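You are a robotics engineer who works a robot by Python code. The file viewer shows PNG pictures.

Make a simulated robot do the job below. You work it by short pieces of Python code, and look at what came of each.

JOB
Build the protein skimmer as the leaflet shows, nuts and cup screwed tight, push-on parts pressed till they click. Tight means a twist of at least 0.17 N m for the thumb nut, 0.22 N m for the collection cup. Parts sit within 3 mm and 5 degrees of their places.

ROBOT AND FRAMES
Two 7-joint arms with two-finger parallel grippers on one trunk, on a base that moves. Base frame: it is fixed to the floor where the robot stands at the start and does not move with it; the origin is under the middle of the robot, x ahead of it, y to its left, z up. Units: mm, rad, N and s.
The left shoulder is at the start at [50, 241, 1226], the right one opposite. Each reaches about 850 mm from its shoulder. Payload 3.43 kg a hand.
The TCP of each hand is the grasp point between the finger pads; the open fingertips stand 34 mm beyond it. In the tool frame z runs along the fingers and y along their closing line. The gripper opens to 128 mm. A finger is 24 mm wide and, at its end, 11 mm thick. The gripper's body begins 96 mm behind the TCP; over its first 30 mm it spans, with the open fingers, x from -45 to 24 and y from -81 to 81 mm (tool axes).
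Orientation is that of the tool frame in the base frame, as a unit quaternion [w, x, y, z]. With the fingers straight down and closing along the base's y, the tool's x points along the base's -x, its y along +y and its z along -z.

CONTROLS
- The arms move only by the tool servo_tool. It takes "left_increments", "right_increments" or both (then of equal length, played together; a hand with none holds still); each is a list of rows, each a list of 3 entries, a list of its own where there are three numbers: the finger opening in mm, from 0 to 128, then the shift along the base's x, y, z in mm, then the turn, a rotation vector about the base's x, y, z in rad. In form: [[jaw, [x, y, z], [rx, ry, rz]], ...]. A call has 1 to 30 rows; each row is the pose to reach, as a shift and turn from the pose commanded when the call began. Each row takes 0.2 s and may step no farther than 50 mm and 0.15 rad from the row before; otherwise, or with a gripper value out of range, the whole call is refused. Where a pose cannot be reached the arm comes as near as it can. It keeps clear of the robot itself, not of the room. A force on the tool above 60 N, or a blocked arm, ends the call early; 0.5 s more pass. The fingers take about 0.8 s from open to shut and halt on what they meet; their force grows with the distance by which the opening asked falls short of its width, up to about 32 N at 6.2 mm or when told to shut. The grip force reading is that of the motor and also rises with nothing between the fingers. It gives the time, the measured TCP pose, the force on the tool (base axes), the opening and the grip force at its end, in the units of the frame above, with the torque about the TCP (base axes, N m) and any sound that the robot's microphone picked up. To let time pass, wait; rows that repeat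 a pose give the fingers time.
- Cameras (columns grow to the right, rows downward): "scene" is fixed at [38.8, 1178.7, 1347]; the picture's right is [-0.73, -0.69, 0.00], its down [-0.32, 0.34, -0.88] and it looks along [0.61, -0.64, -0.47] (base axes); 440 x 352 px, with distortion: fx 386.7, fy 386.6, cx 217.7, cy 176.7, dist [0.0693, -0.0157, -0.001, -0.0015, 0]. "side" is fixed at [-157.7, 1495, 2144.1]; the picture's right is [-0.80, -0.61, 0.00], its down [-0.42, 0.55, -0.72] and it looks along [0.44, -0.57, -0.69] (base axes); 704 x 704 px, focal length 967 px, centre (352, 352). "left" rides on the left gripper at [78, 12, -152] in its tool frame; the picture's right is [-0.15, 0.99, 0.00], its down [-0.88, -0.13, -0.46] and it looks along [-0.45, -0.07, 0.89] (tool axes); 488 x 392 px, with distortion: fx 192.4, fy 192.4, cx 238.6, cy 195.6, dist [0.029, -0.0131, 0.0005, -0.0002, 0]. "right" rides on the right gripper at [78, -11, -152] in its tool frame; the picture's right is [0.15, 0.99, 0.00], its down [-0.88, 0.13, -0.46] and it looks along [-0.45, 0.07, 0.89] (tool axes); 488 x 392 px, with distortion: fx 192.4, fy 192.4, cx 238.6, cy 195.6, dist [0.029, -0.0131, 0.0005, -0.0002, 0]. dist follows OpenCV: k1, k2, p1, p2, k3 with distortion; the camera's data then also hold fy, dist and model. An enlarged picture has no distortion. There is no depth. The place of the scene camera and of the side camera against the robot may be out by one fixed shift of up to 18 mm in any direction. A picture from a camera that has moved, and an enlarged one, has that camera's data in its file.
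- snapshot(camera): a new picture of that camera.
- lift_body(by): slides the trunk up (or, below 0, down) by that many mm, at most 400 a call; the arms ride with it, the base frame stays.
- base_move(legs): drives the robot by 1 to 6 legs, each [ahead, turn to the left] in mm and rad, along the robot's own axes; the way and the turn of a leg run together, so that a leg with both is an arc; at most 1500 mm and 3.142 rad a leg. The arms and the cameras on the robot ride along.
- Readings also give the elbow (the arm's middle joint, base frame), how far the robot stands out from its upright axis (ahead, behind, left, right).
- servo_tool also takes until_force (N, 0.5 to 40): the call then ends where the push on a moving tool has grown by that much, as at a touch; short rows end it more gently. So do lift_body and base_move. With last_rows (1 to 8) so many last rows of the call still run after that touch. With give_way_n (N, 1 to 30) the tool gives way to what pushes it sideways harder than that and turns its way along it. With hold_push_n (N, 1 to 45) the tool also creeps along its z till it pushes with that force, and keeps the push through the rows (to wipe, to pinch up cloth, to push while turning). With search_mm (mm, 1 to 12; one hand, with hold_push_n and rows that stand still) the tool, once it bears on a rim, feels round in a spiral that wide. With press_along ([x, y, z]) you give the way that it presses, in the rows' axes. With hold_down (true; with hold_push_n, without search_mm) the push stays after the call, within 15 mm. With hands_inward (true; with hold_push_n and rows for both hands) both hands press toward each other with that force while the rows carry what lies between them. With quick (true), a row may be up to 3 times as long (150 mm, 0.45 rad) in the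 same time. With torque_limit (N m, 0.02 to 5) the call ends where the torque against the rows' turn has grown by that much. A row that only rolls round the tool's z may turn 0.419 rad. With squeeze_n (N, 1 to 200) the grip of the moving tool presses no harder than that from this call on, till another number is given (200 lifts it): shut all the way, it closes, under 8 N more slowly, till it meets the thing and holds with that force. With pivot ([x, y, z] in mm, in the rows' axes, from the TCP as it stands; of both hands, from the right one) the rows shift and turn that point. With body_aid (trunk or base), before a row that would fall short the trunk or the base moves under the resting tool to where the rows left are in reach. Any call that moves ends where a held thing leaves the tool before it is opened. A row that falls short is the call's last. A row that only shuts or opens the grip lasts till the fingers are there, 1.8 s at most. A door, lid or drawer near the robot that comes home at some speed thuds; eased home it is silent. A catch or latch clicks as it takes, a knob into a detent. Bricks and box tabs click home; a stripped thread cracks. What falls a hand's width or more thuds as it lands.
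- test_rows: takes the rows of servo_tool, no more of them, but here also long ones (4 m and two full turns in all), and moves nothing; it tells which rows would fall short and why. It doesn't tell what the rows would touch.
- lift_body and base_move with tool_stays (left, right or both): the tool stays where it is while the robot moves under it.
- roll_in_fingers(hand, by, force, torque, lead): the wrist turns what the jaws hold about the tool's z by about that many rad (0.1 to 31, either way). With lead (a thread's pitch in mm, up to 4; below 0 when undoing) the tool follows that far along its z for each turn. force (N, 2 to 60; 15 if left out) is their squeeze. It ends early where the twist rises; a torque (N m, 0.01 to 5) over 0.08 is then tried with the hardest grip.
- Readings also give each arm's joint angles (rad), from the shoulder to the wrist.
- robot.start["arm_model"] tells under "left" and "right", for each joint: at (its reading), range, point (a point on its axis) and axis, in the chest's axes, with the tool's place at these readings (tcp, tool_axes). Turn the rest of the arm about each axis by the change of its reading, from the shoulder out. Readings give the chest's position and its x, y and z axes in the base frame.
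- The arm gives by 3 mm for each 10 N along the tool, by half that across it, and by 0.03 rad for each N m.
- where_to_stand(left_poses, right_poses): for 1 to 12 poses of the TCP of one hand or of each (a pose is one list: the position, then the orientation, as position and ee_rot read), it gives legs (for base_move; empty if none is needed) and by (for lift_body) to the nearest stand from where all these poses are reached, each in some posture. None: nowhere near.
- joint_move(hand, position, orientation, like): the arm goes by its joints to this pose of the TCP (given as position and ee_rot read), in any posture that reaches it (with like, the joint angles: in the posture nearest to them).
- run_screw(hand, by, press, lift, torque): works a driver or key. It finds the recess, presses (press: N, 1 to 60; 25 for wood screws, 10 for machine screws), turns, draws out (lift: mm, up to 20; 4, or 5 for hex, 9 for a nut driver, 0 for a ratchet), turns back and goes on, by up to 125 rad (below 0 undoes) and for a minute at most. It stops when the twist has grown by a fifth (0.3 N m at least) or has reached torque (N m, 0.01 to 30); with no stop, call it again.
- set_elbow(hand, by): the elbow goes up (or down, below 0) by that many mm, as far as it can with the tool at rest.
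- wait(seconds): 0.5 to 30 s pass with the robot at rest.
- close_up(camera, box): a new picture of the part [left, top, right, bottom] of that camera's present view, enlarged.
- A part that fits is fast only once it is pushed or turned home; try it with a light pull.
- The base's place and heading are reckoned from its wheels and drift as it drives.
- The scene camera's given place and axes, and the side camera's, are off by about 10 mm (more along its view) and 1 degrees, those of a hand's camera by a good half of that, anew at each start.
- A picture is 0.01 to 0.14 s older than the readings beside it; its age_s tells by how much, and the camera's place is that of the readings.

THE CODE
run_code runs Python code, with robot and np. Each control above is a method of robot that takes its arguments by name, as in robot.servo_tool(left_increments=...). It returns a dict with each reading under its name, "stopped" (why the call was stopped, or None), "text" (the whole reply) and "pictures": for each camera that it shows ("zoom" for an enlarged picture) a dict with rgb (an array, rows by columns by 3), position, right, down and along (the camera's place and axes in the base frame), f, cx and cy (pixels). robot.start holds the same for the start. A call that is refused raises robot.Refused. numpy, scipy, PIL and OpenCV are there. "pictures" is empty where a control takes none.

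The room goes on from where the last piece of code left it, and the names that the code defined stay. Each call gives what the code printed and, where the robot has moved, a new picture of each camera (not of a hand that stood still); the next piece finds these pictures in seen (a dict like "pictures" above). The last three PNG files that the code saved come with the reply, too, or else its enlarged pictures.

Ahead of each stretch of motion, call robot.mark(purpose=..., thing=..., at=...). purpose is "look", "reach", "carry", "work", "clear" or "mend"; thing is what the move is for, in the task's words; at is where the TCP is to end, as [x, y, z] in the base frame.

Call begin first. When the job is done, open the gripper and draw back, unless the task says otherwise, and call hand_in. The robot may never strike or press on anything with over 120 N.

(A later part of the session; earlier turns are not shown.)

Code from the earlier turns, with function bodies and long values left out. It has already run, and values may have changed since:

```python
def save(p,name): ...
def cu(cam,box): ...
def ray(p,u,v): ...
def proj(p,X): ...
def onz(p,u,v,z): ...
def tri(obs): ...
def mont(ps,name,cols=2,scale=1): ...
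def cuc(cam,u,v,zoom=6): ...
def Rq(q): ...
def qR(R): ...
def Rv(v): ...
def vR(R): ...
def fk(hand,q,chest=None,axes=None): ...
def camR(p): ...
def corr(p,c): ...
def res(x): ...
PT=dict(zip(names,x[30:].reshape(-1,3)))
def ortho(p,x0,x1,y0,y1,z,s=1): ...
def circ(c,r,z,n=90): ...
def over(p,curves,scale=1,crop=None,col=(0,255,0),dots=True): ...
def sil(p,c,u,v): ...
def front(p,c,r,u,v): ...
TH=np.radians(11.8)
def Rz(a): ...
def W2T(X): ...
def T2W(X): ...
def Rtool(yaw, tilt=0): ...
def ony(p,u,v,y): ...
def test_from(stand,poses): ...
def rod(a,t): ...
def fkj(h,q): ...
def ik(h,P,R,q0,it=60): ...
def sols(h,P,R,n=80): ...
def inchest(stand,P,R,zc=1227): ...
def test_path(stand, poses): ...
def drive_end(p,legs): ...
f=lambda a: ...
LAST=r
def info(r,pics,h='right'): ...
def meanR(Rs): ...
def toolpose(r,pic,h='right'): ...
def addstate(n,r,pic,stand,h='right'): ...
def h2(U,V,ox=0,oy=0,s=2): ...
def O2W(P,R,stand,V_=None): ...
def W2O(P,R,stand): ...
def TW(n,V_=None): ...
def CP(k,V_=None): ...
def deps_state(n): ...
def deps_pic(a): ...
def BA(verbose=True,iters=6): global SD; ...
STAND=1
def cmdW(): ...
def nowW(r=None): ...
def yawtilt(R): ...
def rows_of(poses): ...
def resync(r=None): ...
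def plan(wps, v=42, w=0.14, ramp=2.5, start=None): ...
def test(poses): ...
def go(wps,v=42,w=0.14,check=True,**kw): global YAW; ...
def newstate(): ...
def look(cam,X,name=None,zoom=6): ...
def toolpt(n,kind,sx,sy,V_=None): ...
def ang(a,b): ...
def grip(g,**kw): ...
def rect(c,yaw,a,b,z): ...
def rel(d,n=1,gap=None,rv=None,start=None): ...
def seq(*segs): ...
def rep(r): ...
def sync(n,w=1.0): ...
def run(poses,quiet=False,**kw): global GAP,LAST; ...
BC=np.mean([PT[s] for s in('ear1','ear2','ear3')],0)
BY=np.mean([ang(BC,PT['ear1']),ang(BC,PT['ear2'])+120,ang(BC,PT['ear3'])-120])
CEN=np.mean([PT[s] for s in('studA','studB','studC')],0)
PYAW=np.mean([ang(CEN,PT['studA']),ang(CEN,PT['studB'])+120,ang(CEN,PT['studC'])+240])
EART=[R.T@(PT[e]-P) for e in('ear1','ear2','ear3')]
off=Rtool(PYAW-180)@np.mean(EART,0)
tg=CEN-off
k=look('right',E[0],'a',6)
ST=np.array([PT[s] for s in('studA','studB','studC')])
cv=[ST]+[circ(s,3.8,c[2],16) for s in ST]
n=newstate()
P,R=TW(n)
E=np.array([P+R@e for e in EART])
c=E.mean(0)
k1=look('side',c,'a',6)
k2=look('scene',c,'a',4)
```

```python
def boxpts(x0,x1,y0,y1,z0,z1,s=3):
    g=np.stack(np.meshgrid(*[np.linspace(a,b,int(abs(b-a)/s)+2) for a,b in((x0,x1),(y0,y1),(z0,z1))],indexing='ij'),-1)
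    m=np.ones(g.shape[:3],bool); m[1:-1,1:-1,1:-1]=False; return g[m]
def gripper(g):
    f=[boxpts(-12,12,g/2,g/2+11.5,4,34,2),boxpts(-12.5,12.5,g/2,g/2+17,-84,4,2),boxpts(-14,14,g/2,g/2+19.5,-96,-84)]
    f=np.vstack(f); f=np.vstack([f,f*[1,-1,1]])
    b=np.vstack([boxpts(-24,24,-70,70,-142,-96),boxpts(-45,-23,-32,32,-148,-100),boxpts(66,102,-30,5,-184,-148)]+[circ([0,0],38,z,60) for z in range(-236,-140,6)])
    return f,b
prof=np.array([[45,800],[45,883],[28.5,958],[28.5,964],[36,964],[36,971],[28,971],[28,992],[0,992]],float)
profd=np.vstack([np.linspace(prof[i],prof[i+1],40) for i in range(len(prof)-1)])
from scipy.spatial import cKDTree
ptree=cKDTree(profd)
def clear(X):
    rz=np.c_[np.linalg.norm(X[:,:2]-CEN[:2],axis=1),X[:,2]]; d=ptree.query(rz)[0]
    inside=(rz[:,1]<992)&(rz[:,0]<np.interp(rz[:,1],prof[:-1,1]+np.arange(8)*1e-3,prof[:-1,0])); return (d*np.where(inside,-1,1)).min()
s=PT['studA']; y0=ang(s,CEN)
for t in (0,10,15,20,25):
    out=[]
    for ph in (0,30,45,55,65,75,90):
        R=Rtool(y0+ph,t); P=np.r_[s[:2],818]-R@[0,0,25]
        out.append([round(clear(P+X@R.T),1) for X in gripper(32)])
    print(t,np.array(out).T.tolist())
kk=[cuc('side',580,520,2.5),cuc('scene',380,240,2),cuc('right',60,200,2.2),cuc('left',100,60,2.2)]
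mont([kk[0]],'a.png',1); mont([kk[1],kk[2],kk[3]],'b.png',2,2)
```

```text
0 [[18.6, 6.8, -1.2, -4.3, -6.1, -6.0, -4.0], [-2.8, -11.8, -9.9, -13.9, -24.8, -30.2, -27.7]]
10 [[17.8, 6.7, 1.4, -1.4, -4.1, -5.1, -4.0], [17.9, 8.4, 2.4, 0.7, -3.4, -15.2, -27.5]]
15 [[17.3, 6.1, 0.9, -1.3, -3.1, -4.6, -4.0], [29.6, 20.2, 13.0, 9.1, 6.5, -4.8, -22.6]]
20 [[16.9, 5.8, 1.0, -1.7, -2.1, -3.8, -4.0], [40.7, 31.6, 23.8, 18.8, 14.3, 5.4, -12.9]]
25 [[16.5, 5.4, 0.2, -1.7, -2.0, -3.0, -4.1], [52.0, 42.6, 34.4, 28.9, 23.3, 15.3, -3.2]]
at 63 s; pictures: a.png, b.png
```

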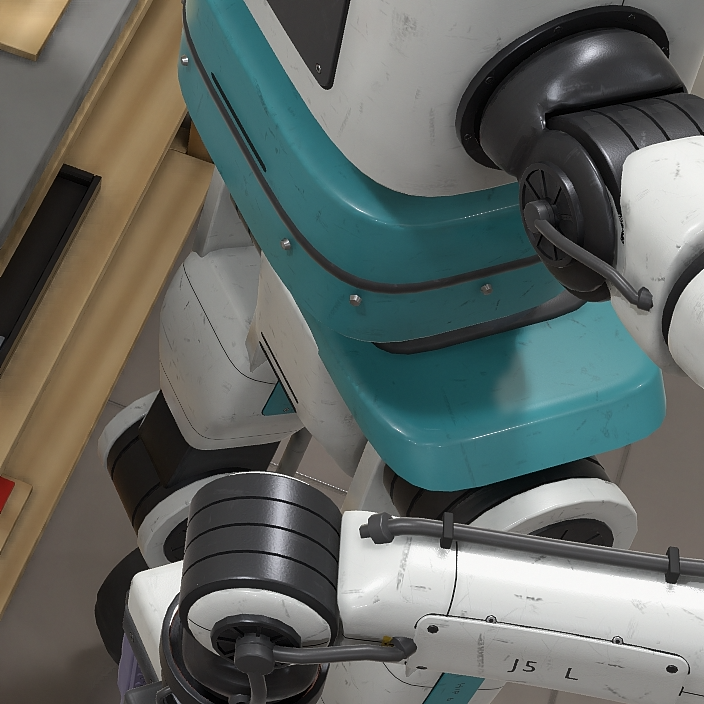

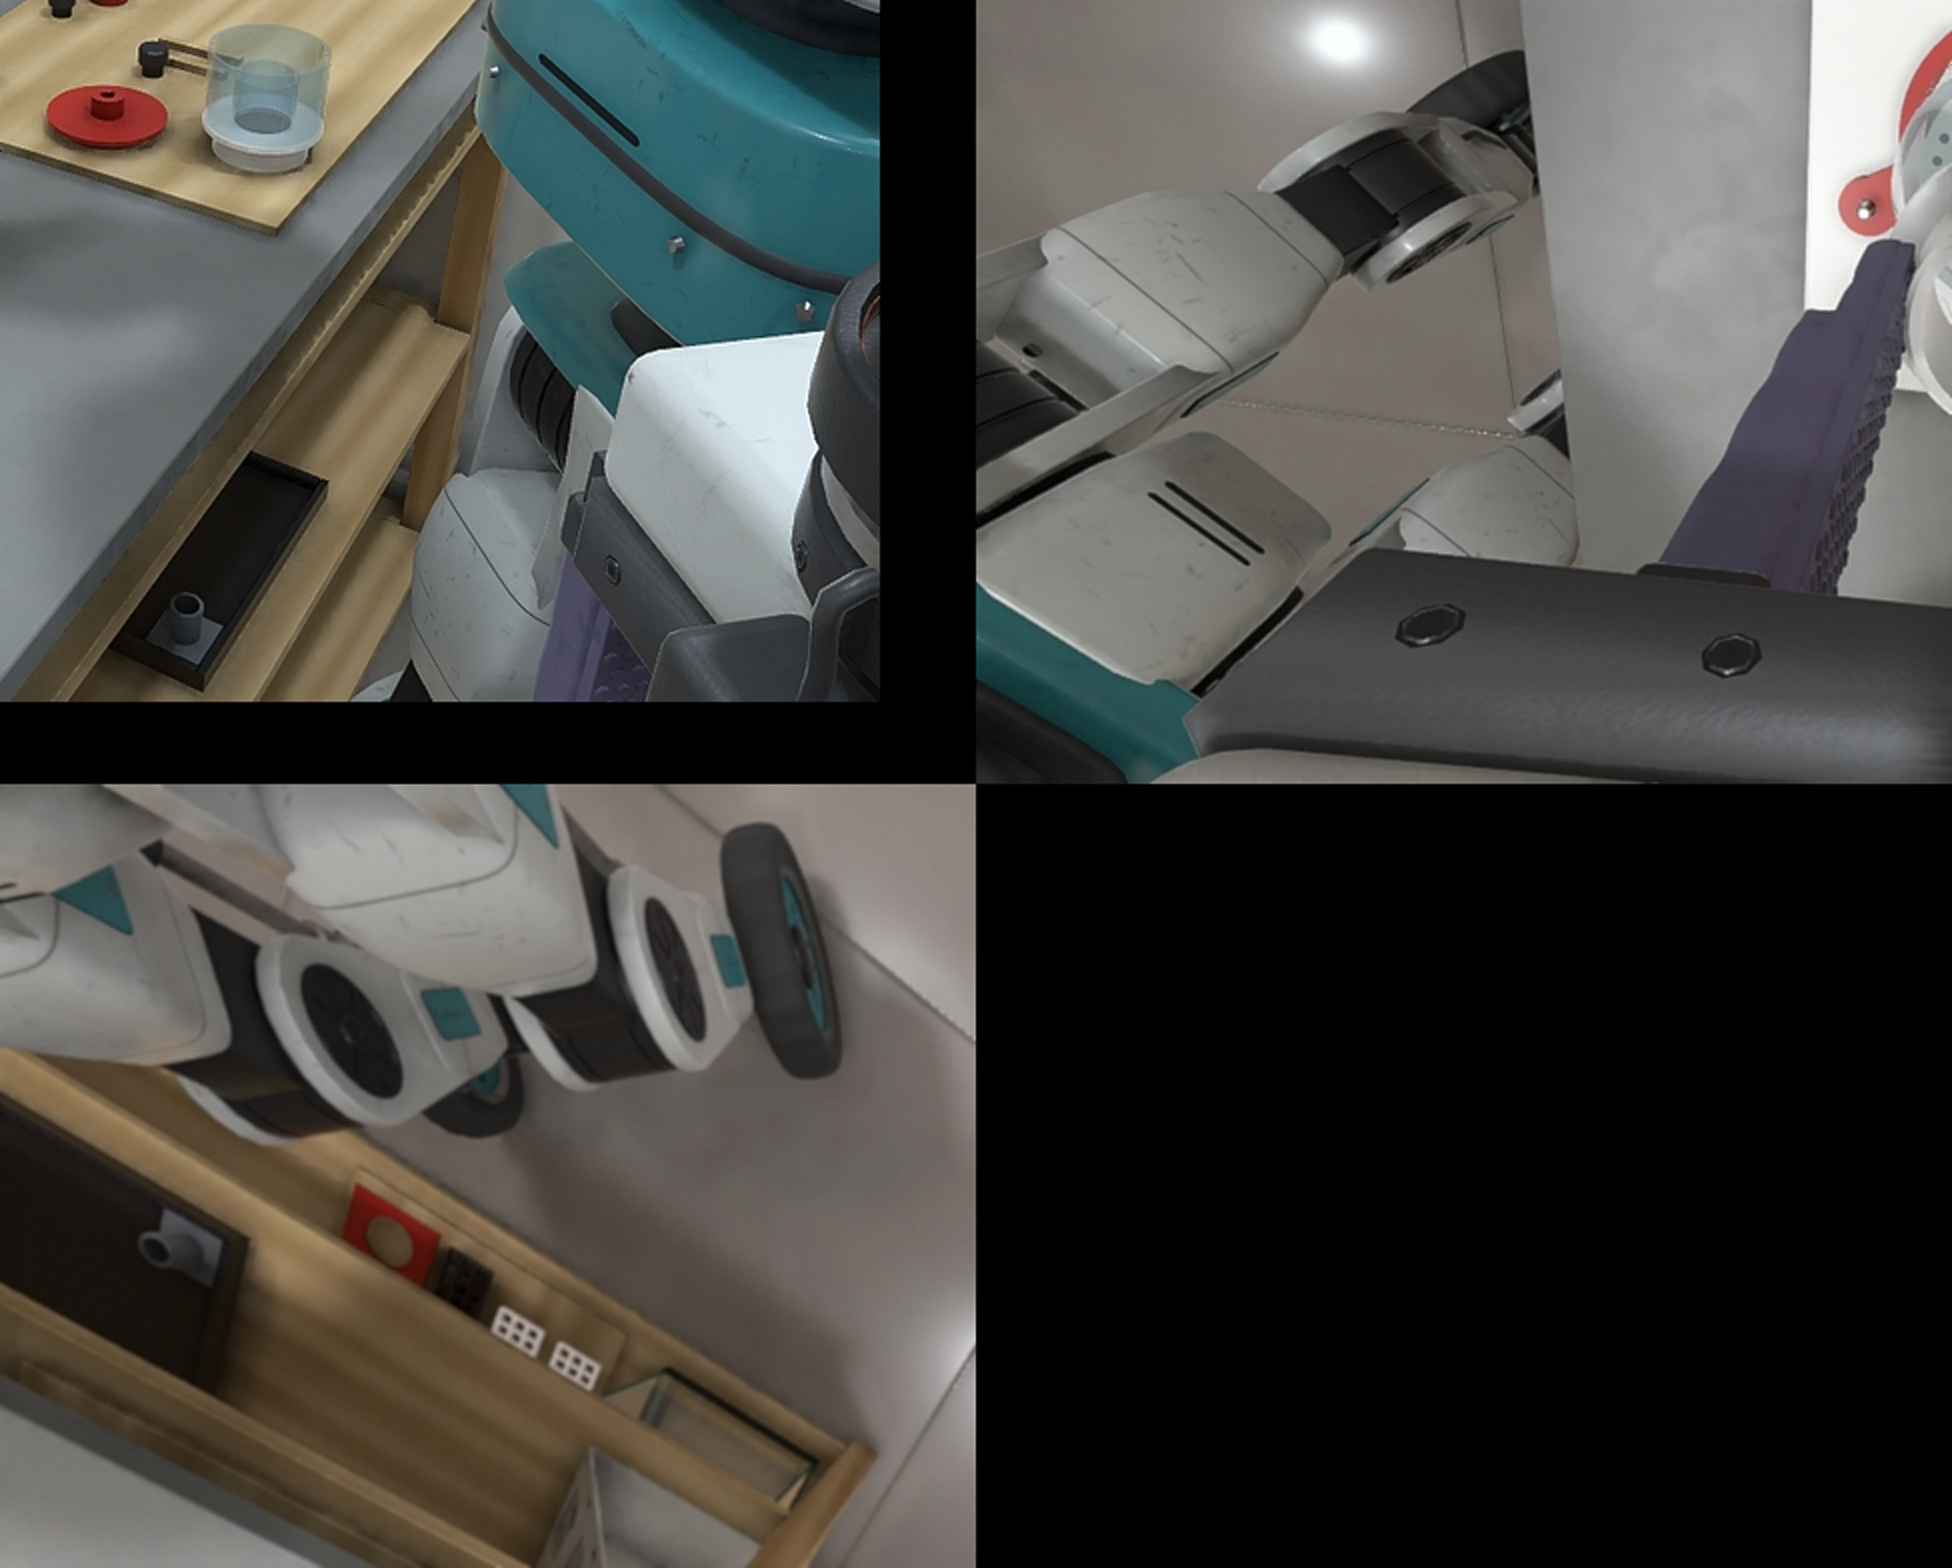

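```python
cp,cR=O2W(np.r_[LAST['chest position'][:2],0],np.array(LAST['chest axes']).T,STAND); print(W2T(cp),np.degrees(np.arctan2(cR[1,0],cR[0,0])-TH))
def rr(p,u,v):
    o,d=ray(CP(p),u,v); return cR.T@(o-cp),cR.T@d
o1,d1=rr(kk[0],410,445); o2,d2=rr(kk[1],253,136); o2=o2*[1,-1,1]; d2=d2*[1,-1,1]
t=np.linalg.lstsq(np.c_[d1,-d2],o2-o1,rcond=None)[0]; X=o1+t[0]*d1; print(X,o2+t[1]*d2)
for u,v in[(520,428),(660,370)]:
    o,d=rr(kk[0],u,v); print(o+d*(X[2]-o[2])/d[2])
for t,xo,g in((16,-5,31),(16,-6,31),(18,-5,31)):
    out=[]
    for ph in (0,30,45,50,60):
        R=Rtool(y0+ph,t); P=np.r_[s[:2],818]-R@[xo,0,25]
        out.append([round(clear(P+X@R.T),1) for X in gripper(g)])
    print(t,xo,np.array(out).T.tolist(),(P+gripper(g)[0]@R.T)[:,2].min())
def orth(k,c,z,h=20,s=14): return ortho(CP(k),c[0]-h,c[0]+h,c[1]-h,c[1]+h,z,s)
mont([orth('right_2a',PT['nut1'],811),orth('right_2b',PT['nut2'],811),orth('right_2c',PT['nut3'],811),orth('side_0nut1',PT['nut1'],811),orth('side_0nut2',PT['nut2'],811),orth('side_0nut3',PT['nut3'],811)],'a.png',3)
```

```text
[269.61 419.89   0.  ] 42.40043835481548
[ 58.56 136.83 865.14] [ 70.7  139.4  858.14]
[-13.32 145.27 865.14]
[-120.5   131.33  865.14]
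16 -5 [[21.7, 10.9, 5.1, 3.6, 1.6], [36.9, 27.5, 19.8, 17.3, 13.0]] 804.6628096876661
16 -6 [[22.6, 11.8, 5.9, 4.4, 2.0], [37.9, 28.5, 20.7, 18.2, 13.8]] 804.3871723318491
18 -5 [[21.5, 10.7, 5.0, 3.5, 1.6], [41.3, 32.1, 24.2, 21.6, 16.7]] 804.1872024489694
at 63 s; pictures: a.png
```

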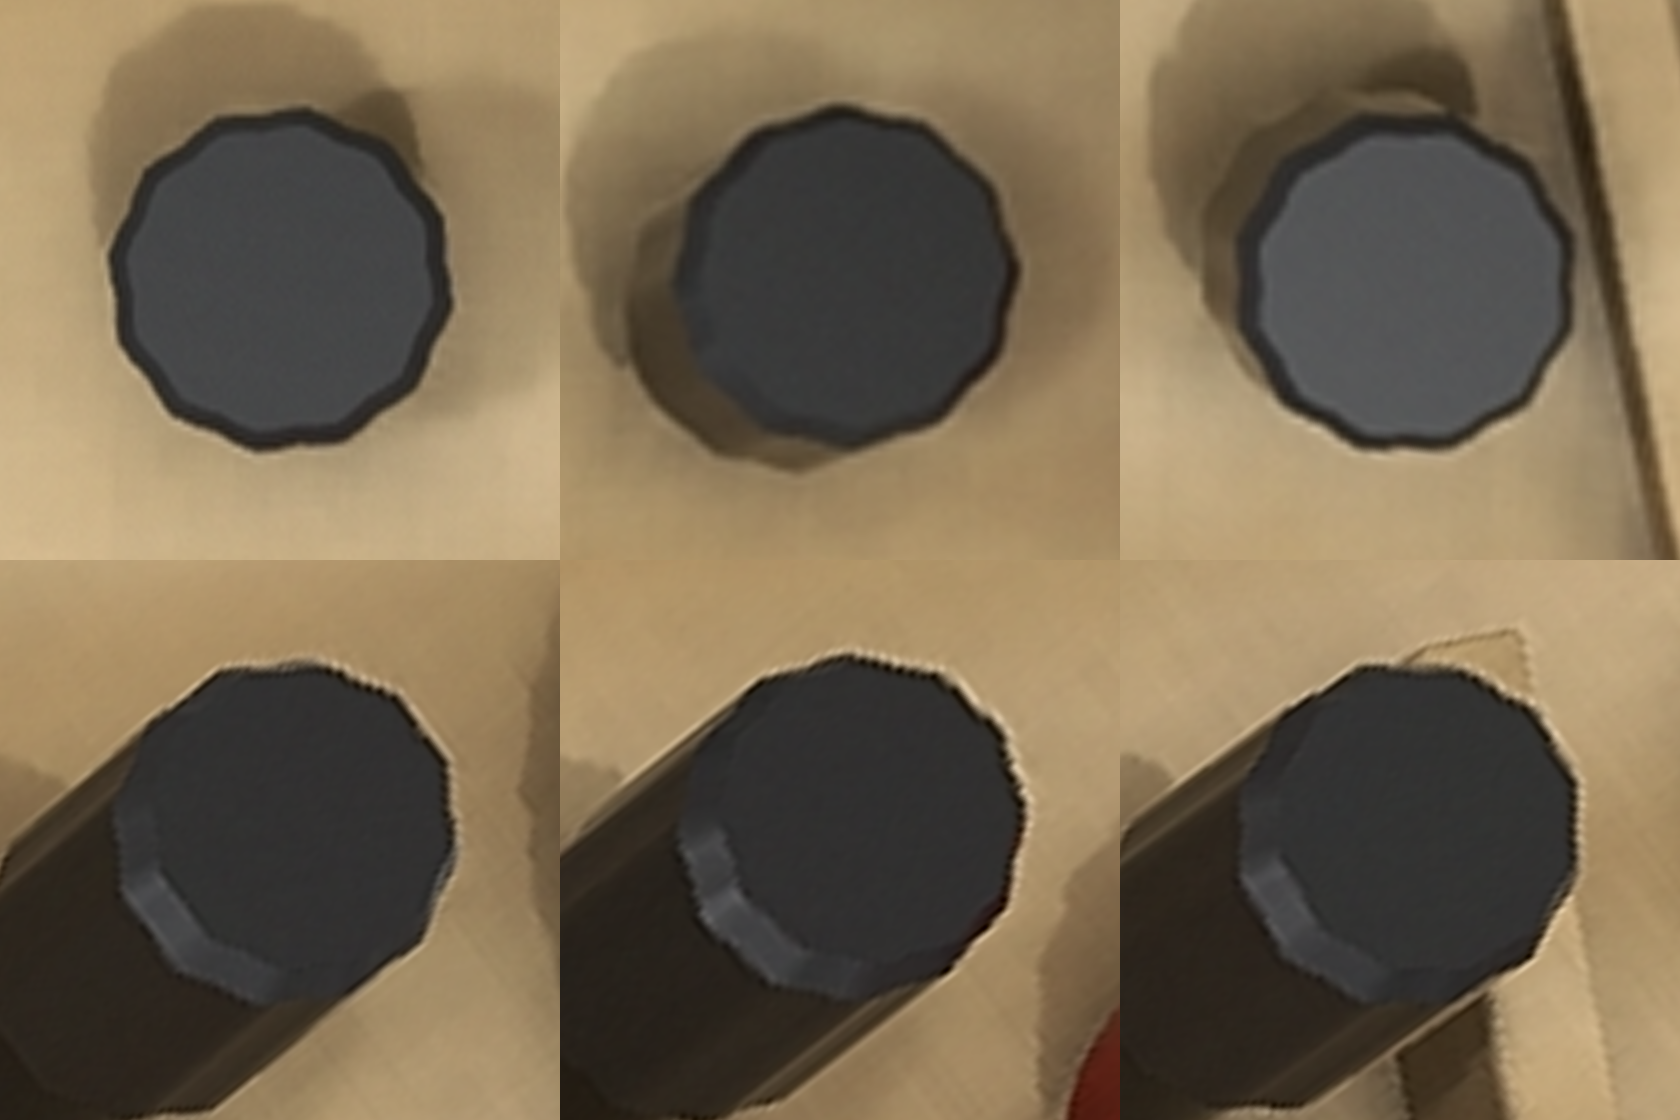

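```python
GN=np.array([-4.5,0,25.]); TN=16
def tcp(G,yaw,tilt=TN,g=GN): return np.array(G,float)-Rtool(yaw,tilt)@g
GR={}
def pathclear(ps,gmin=24):
    out=[]
    for g,P,R in ps:
        gg=int(max(g,gmin)); 
        if gg not in GR: GR[gg]=np.vstack(gripper(gg))
        out.append(round(float(clear(P+GR[gg]@R.T)),1) if np.linalg.norm(P[:2]-CEN[:2])<300 else 999)
    return out
robot.mark(purpose='clear',thing='skimmer body',at=[float(CEN[0]),float(CEN[1]),1050])
run(seq(([0,0,0],1,76),([0,0,0],1,76)))
N=PT['nut2']-[0,0,6]; T=tcp(N,-74.5)
robot.mark(purpose='reach',thing='thumb nut',at=T.tolist())
P=cmdW()[0]
wps=[([P[0],P[1]-1,1045],-78,0,76),([625,810,1055],-78,2,70),([770,450,960],-76,12,48),(tcp(N+[0,0,32],-74.5),-74.5,TN,42)]
print(pathclear(plan(wps,48)))
go(wps,v=48)
n=newstate(); P,R=TW(n); print(P+R@GN,N,yawtilt(R))
k=look('right',N,'a',3); k1=look('side',[*CEN[:2],830],'p',4.5); k2=look('scene',[*CEN[:2],830],'p',3.3)
cv=[np.array(list(PT.values())),circ(N,12.2,811,30)]
mont([over(CP(k),cv,2)],'a.png',1); mont([over(CP(k1),cv,1),over(CP(k2),cv,2)],'b.png')
```

```text
t 64.1 P [ 589.44  897.9  1007.79] ypr [-78.    -0.04  -0.07] dcmd [-0.92  1.04 -0.06] F [-0.6, -0.4, 1.0] T [0.03, 0.0, 0.02] gap 75.7 0.2 q [ 1.59  0.17 -1.53  0.92 -1.58  1.61 -0.08] elbz 1230.2 chz 1224.2 | []
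[8.6, 25.2, 42.5, 80.0, 121.1, 163.0, 204.4, 218.0, 999, 999, 999, 999, 999, 999, 999, 999, 999, 999]
t 68.3 P [844.34 249.68 859.55] ypr [-74.46  15.92   0.06] dcmd [-0.43  1.44 -1.61] F [0.1, 0.4, 0.6] T [-0.01, -0.01, -0.02] gap 42.1 0.0 q [ 1.33  1.79 -1.84  1.62 -1.8   1.21 -0.97] elbz 1230.9 chz 1224.5 | []
[846.98 238.75 837.08] [847.77 237.43 806.37] (np.float64(-74.42), np.float64(15.88), np.float64(0.12))
at 68 s; pictures: scene, right, side, a.png, b.png
```

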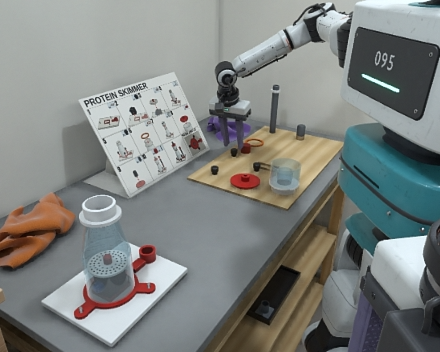

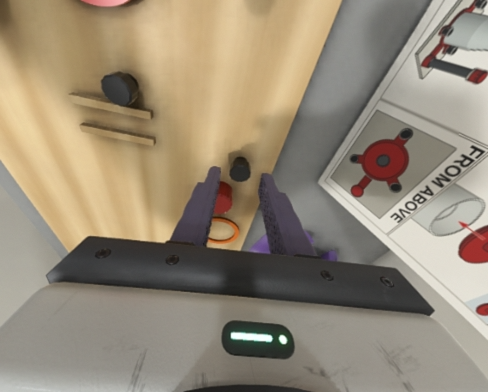

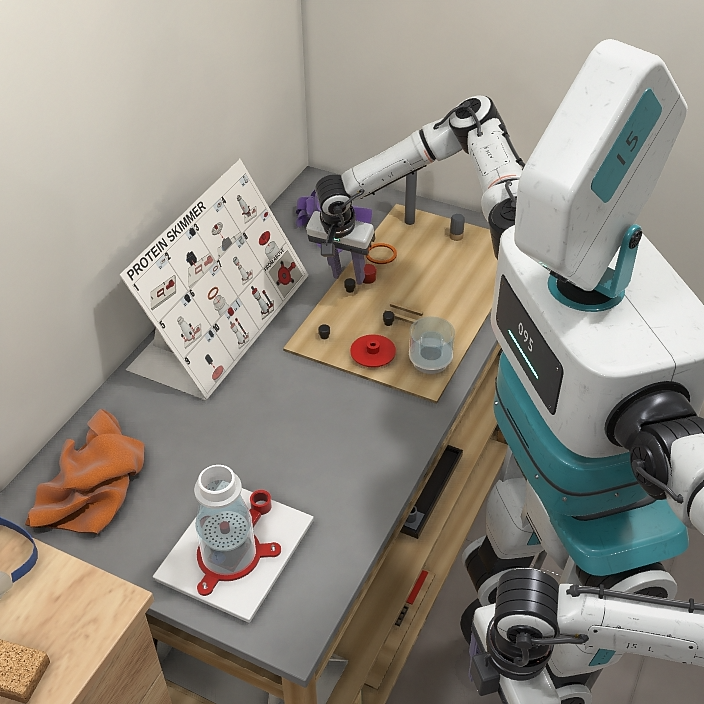

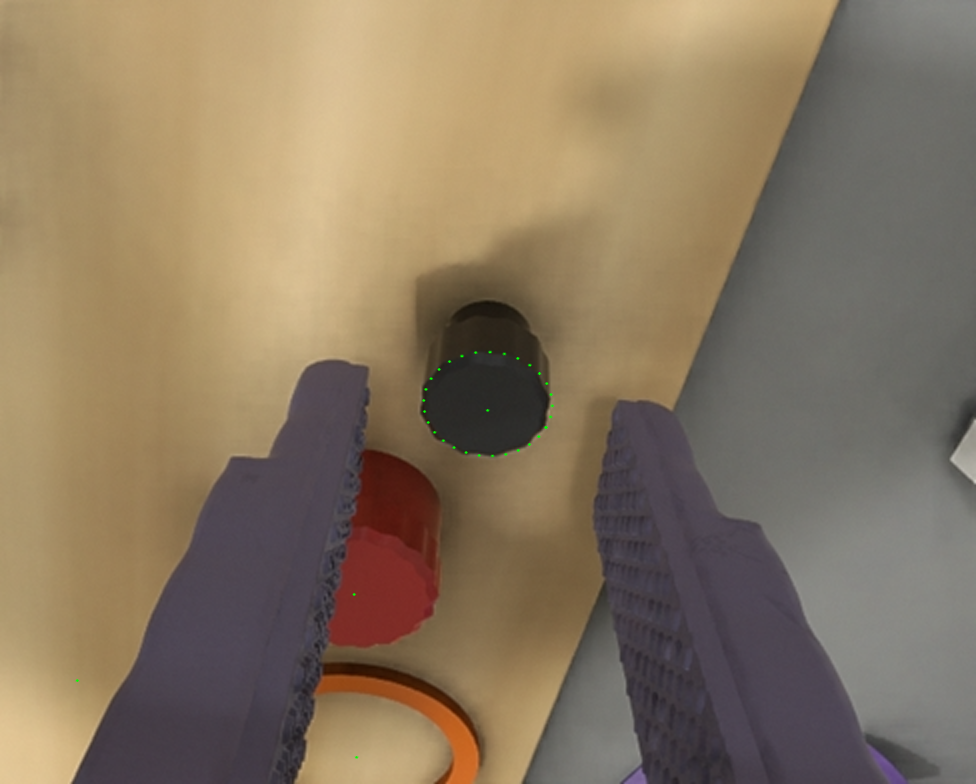

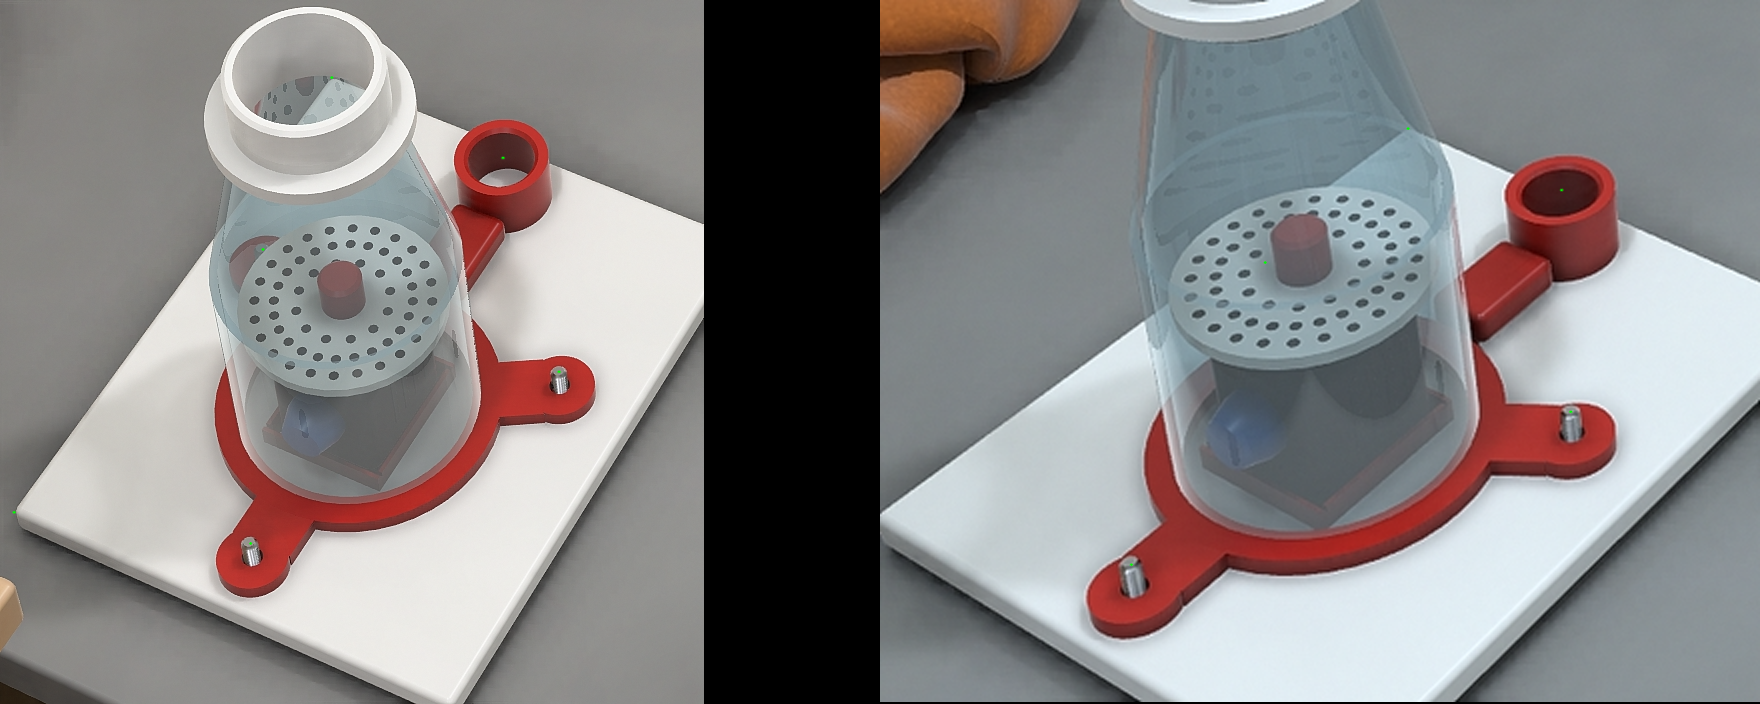

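```python
sync(n,0.7)
go([(tcp(N+[-.2,0,0],-74.5),-74.5,TN,34)],v=16,check=False)
grip(0)
n=newstate(); P,R=TW(n); print(P+R@GN,N,yawtilt(R),R.T@(N-P))
k=look('right',N,'a',5); k1=look('side',N,'a'); k2=look('scene',N,'a')
cv=[circ(N,12.2,811,30),circ(N,8.5,788.4,20)]
mont([over(CP(k),cv,2),over(CP(k1),cv,3,(N,300)),over(CP(k2),cv,4,(N,300))],'a.png',2)
```

```text
t 69.4 P [844.42 248.62 829.99] ypr [-74.45  16.08  -0.21] dcmd [-0.15  0.39  0.83] F [-0.6, 0.0, -0.6] T [-0.03, 0.04, -0.03] gap 35.0 0.0 q [ 1.28  1.74 -1.9   1.57 -1.79  1.11 -0.95] elbz 1229.7 chz 1224.5 | []
t 70.6 P [844.66 248.4  829.98] ypr [-74.5   16.11  -0.19] dcmd [0.1  0.17 0.82] F [0.4, -0.2, -0.5] T [0.03, 0.01, 0.02] gap 23.4 31.7 q [ 1.28  1.74 -1.9   1.57 -1.79  1.11 -0.95] elbz 1229.7 chz 1224.5 | []
[847.48 237.25 807.01] [847.77 237.43 806.37] (np.float64(-74.49), np.float64(16.11), np.float64(-0.15)) [-4.23  0.33 25.59]
at 71 s; pictures: scene, right, side, a.png
```

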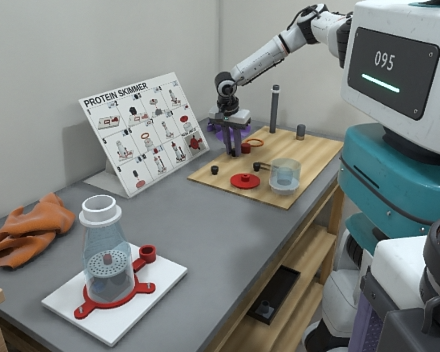

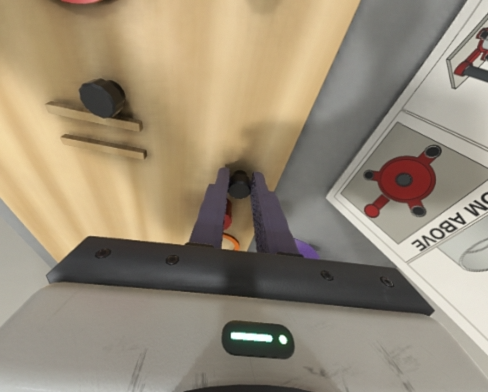

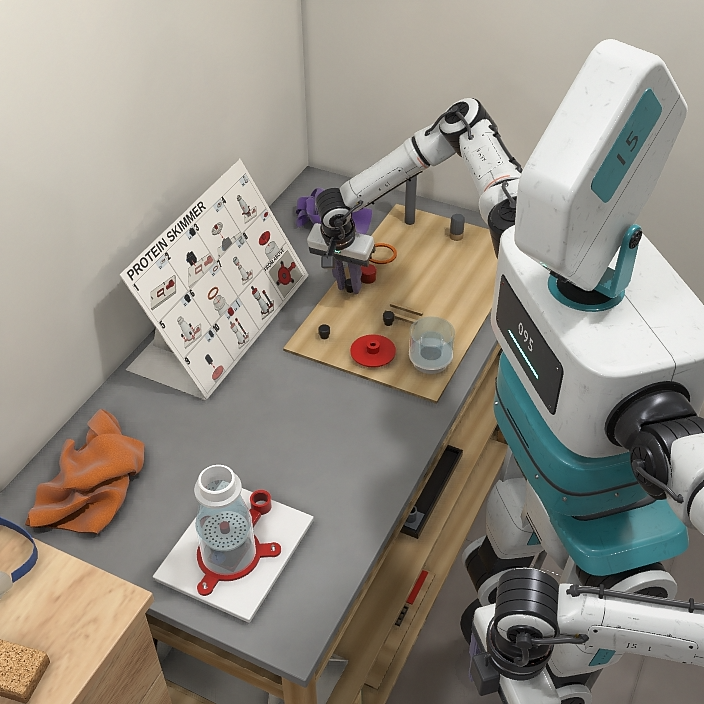

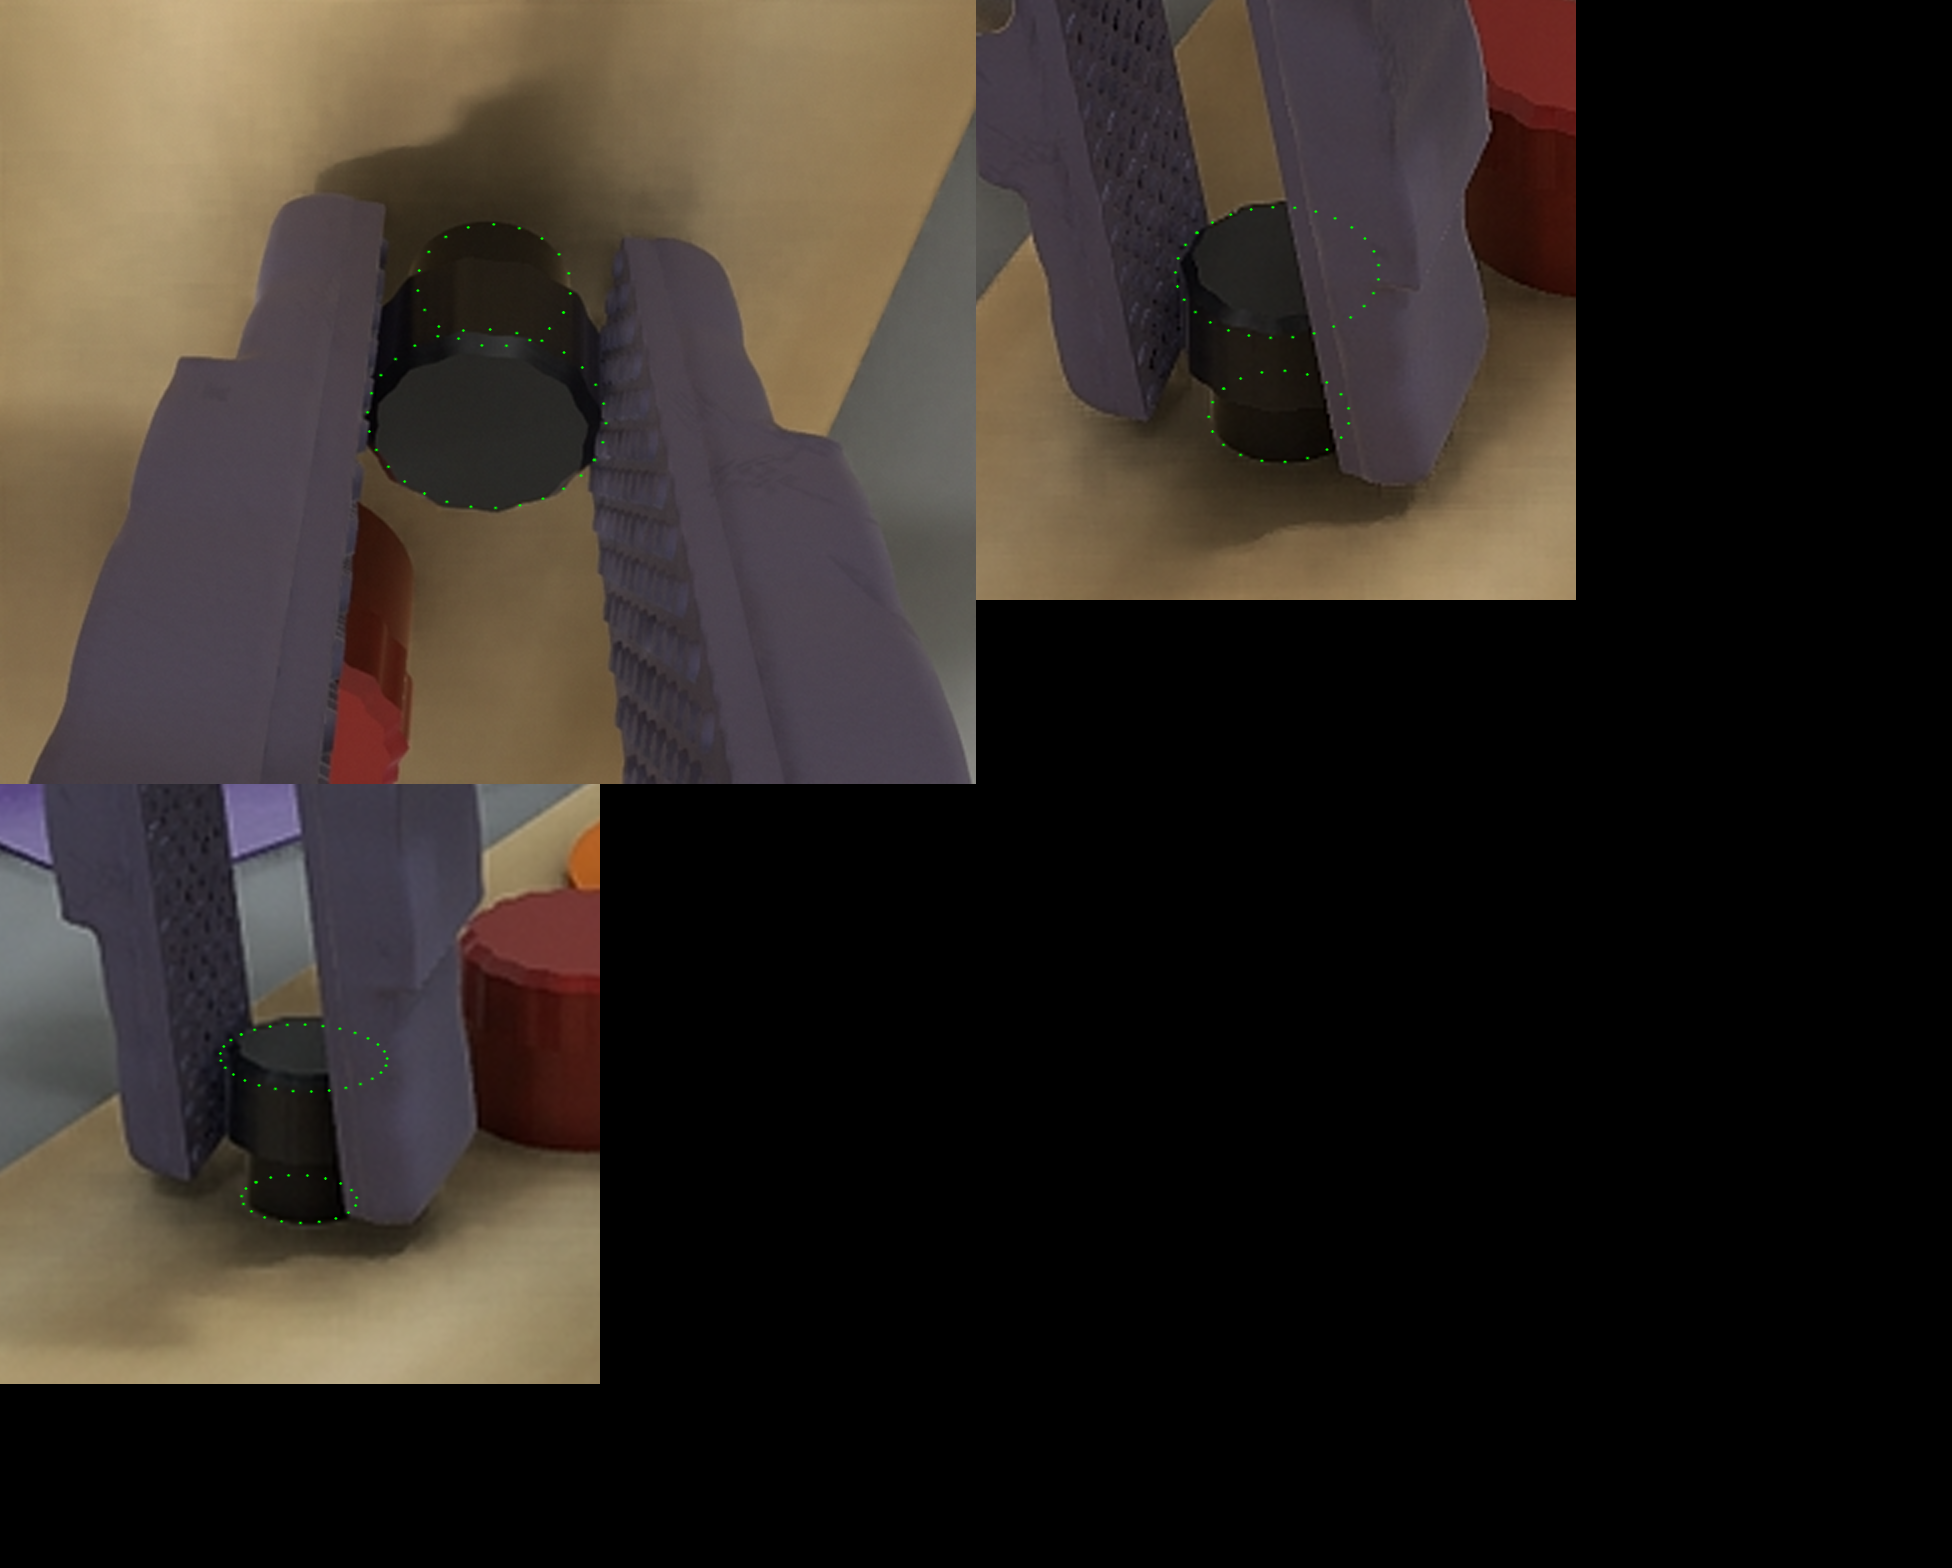

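```python
GN=np.array([-4.3,0.1,25.6])
def tcp(G,yaw,tilt=TN,g=None): return np.array(G,float)-Rtool(yaw,tilt)@(GN if g is None else g)
S=PT['studC'].copy(); Y0=ang(S,CEN); print(Y0)
Gh=S+[0,0,18+11]
robot.mark(purpose='carry',thing='thumb nut',at=tcp(S+[0,0,15],Y0+45).tolist())
wps=[(tcp(N+[0,2,45],-72),-72,TN,0),([720,500,915],0,TN,0),(tcp(Gh+[-5,-70,35],Y0+38),Y0+38,TN,0),(tcp(Gh+[-1,-1,0],Y0+45),Y0+45,TN,0)]
ps=plan(wps,45); print(len(ps),pathclear(ps))
strk=[(0,tcp(S+[0,0,12],y),Rtool(y,TN)) for y in np.linspace(Y0+45,Y0-45,5)]
print(test(ps[1::2]+strk+strk[::-1]))
go(wps,v=45)
n=newstate(); P,R=TW(n); G=P+R@GN; print(G,S,yawtilt(R))
def nutviews(G,S):
    k=look('right',G-[0,0,15],'a',5); k1=look('side',G-[0,0,15],'a'); k2=look('scene',G-[0,0,15],'a')
    cv=[circ(S,12.2,G[2]+4.6,30),circ(S,8.5,G[2]-18,20),S]
    mont([over(CP(k),cv,2,(G-[0,0,15],300)),over(CP(k1),cv,2,(G-[0,0,15],300)),over(CP(k2),cv,2,(G-[0,0,15],300))],'a.png',3); return k,k1,k2
k,k1,k2=nutviews(G,S)
```

```text
42.01927010926306
24 [999, 999, 999, 999, 999, 999, 999, 999, 999, 999, 999, 999, 999, 999, 999, 200.3, 186.2, 163.6, 143.0, 123.3, 91.9, 50.2, 21.5, 7.6]
every row is in reach
t 75.9 P [532.34 835.34 862.9 ] ypr [87.   16.15 -0.01] dcmd [ 0.12 -1.42  1.15] F [0.0, -0.5, -0.8] T [0.0, 0.0, -0.01] gap 23.4 32.1 q [ 1.35  0.49 -1.71  1.64 -1.96  1.12 -2.47] elbz 1159.8 chz 1223.7 | []
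[532.66 846.67 839.49] [533.71 848.93 809.33] (np.float64(86.99), np.float64(16.12), np.float64(0.04))
at 76 s; pictures: scene, right, side, a.png
```

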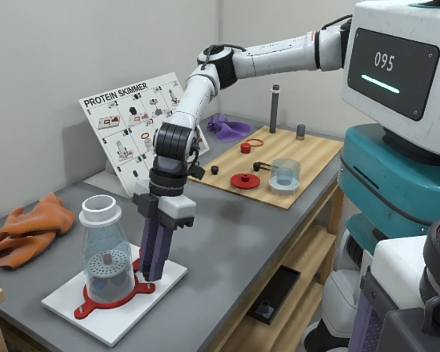

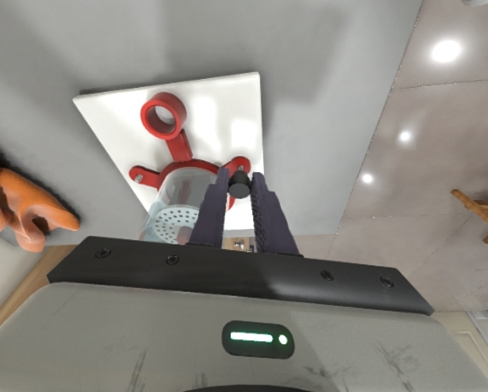

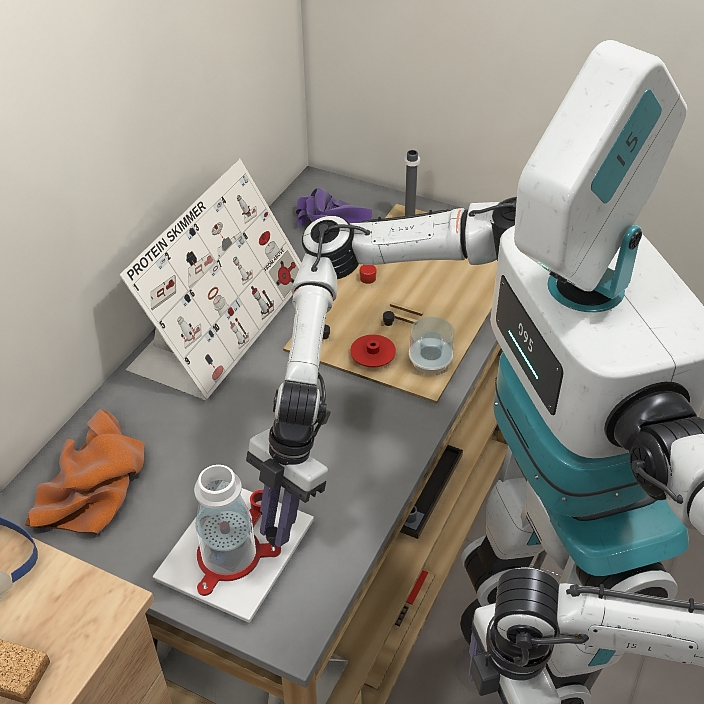

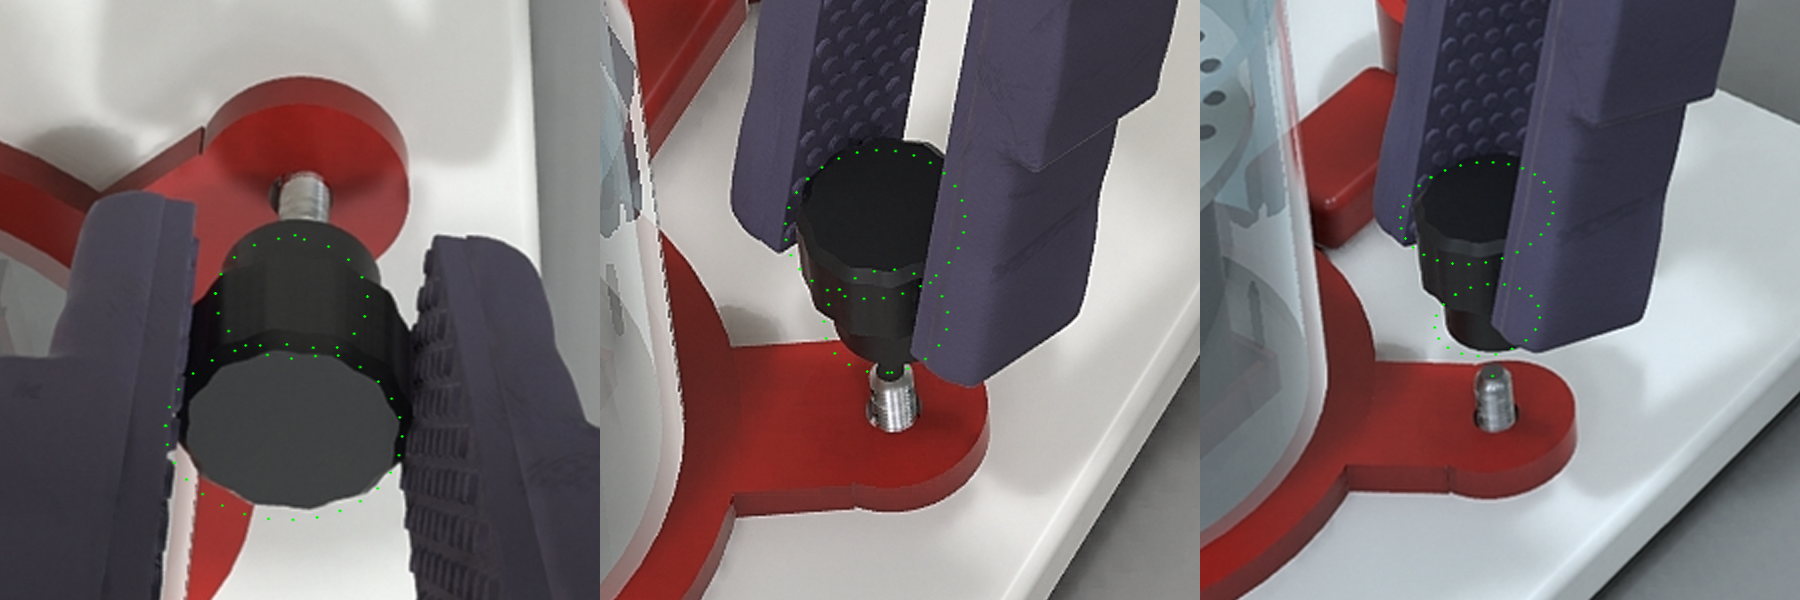

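```python
r=run(seq(([0.8,1.7,-6],1),([0,0,-4],1),([0,0,-11],8)),until_force=4)
n=newstate(); P,R=TW(n); G=P+R@GN; print(G,G[2]-18,S,yawtilt(R))
k,k1,k2=nutviews(G,S)
```

```text
t 78.3 P [531.58 837.52 845.07] ypr [86.91 16.1  -0.09] dcmd [-1.45 -0.93  0.02] F [0.1, 1.2, 0.8] T [0.03, -0.04, -0.01] gap 23.4 31.9 q [ 1.32  0.47 -1.72  1.6  -1.99  1.09 -2.47] elbz 1151.7 chz 1223.7 | ["stopped in row 9 (right hand): the force on the tool changed by as much as was asked; the commanded pose now lies on the row's line, as far along as the tool got"]
[532.26 848.93 821.46] 803.4637647572877 [533.71 848.93 809.33] (np.float64(86.95), np.float64(16.13), np.float64(-0.03))
at 78 s; pictures: scene, right, side, a.png
```

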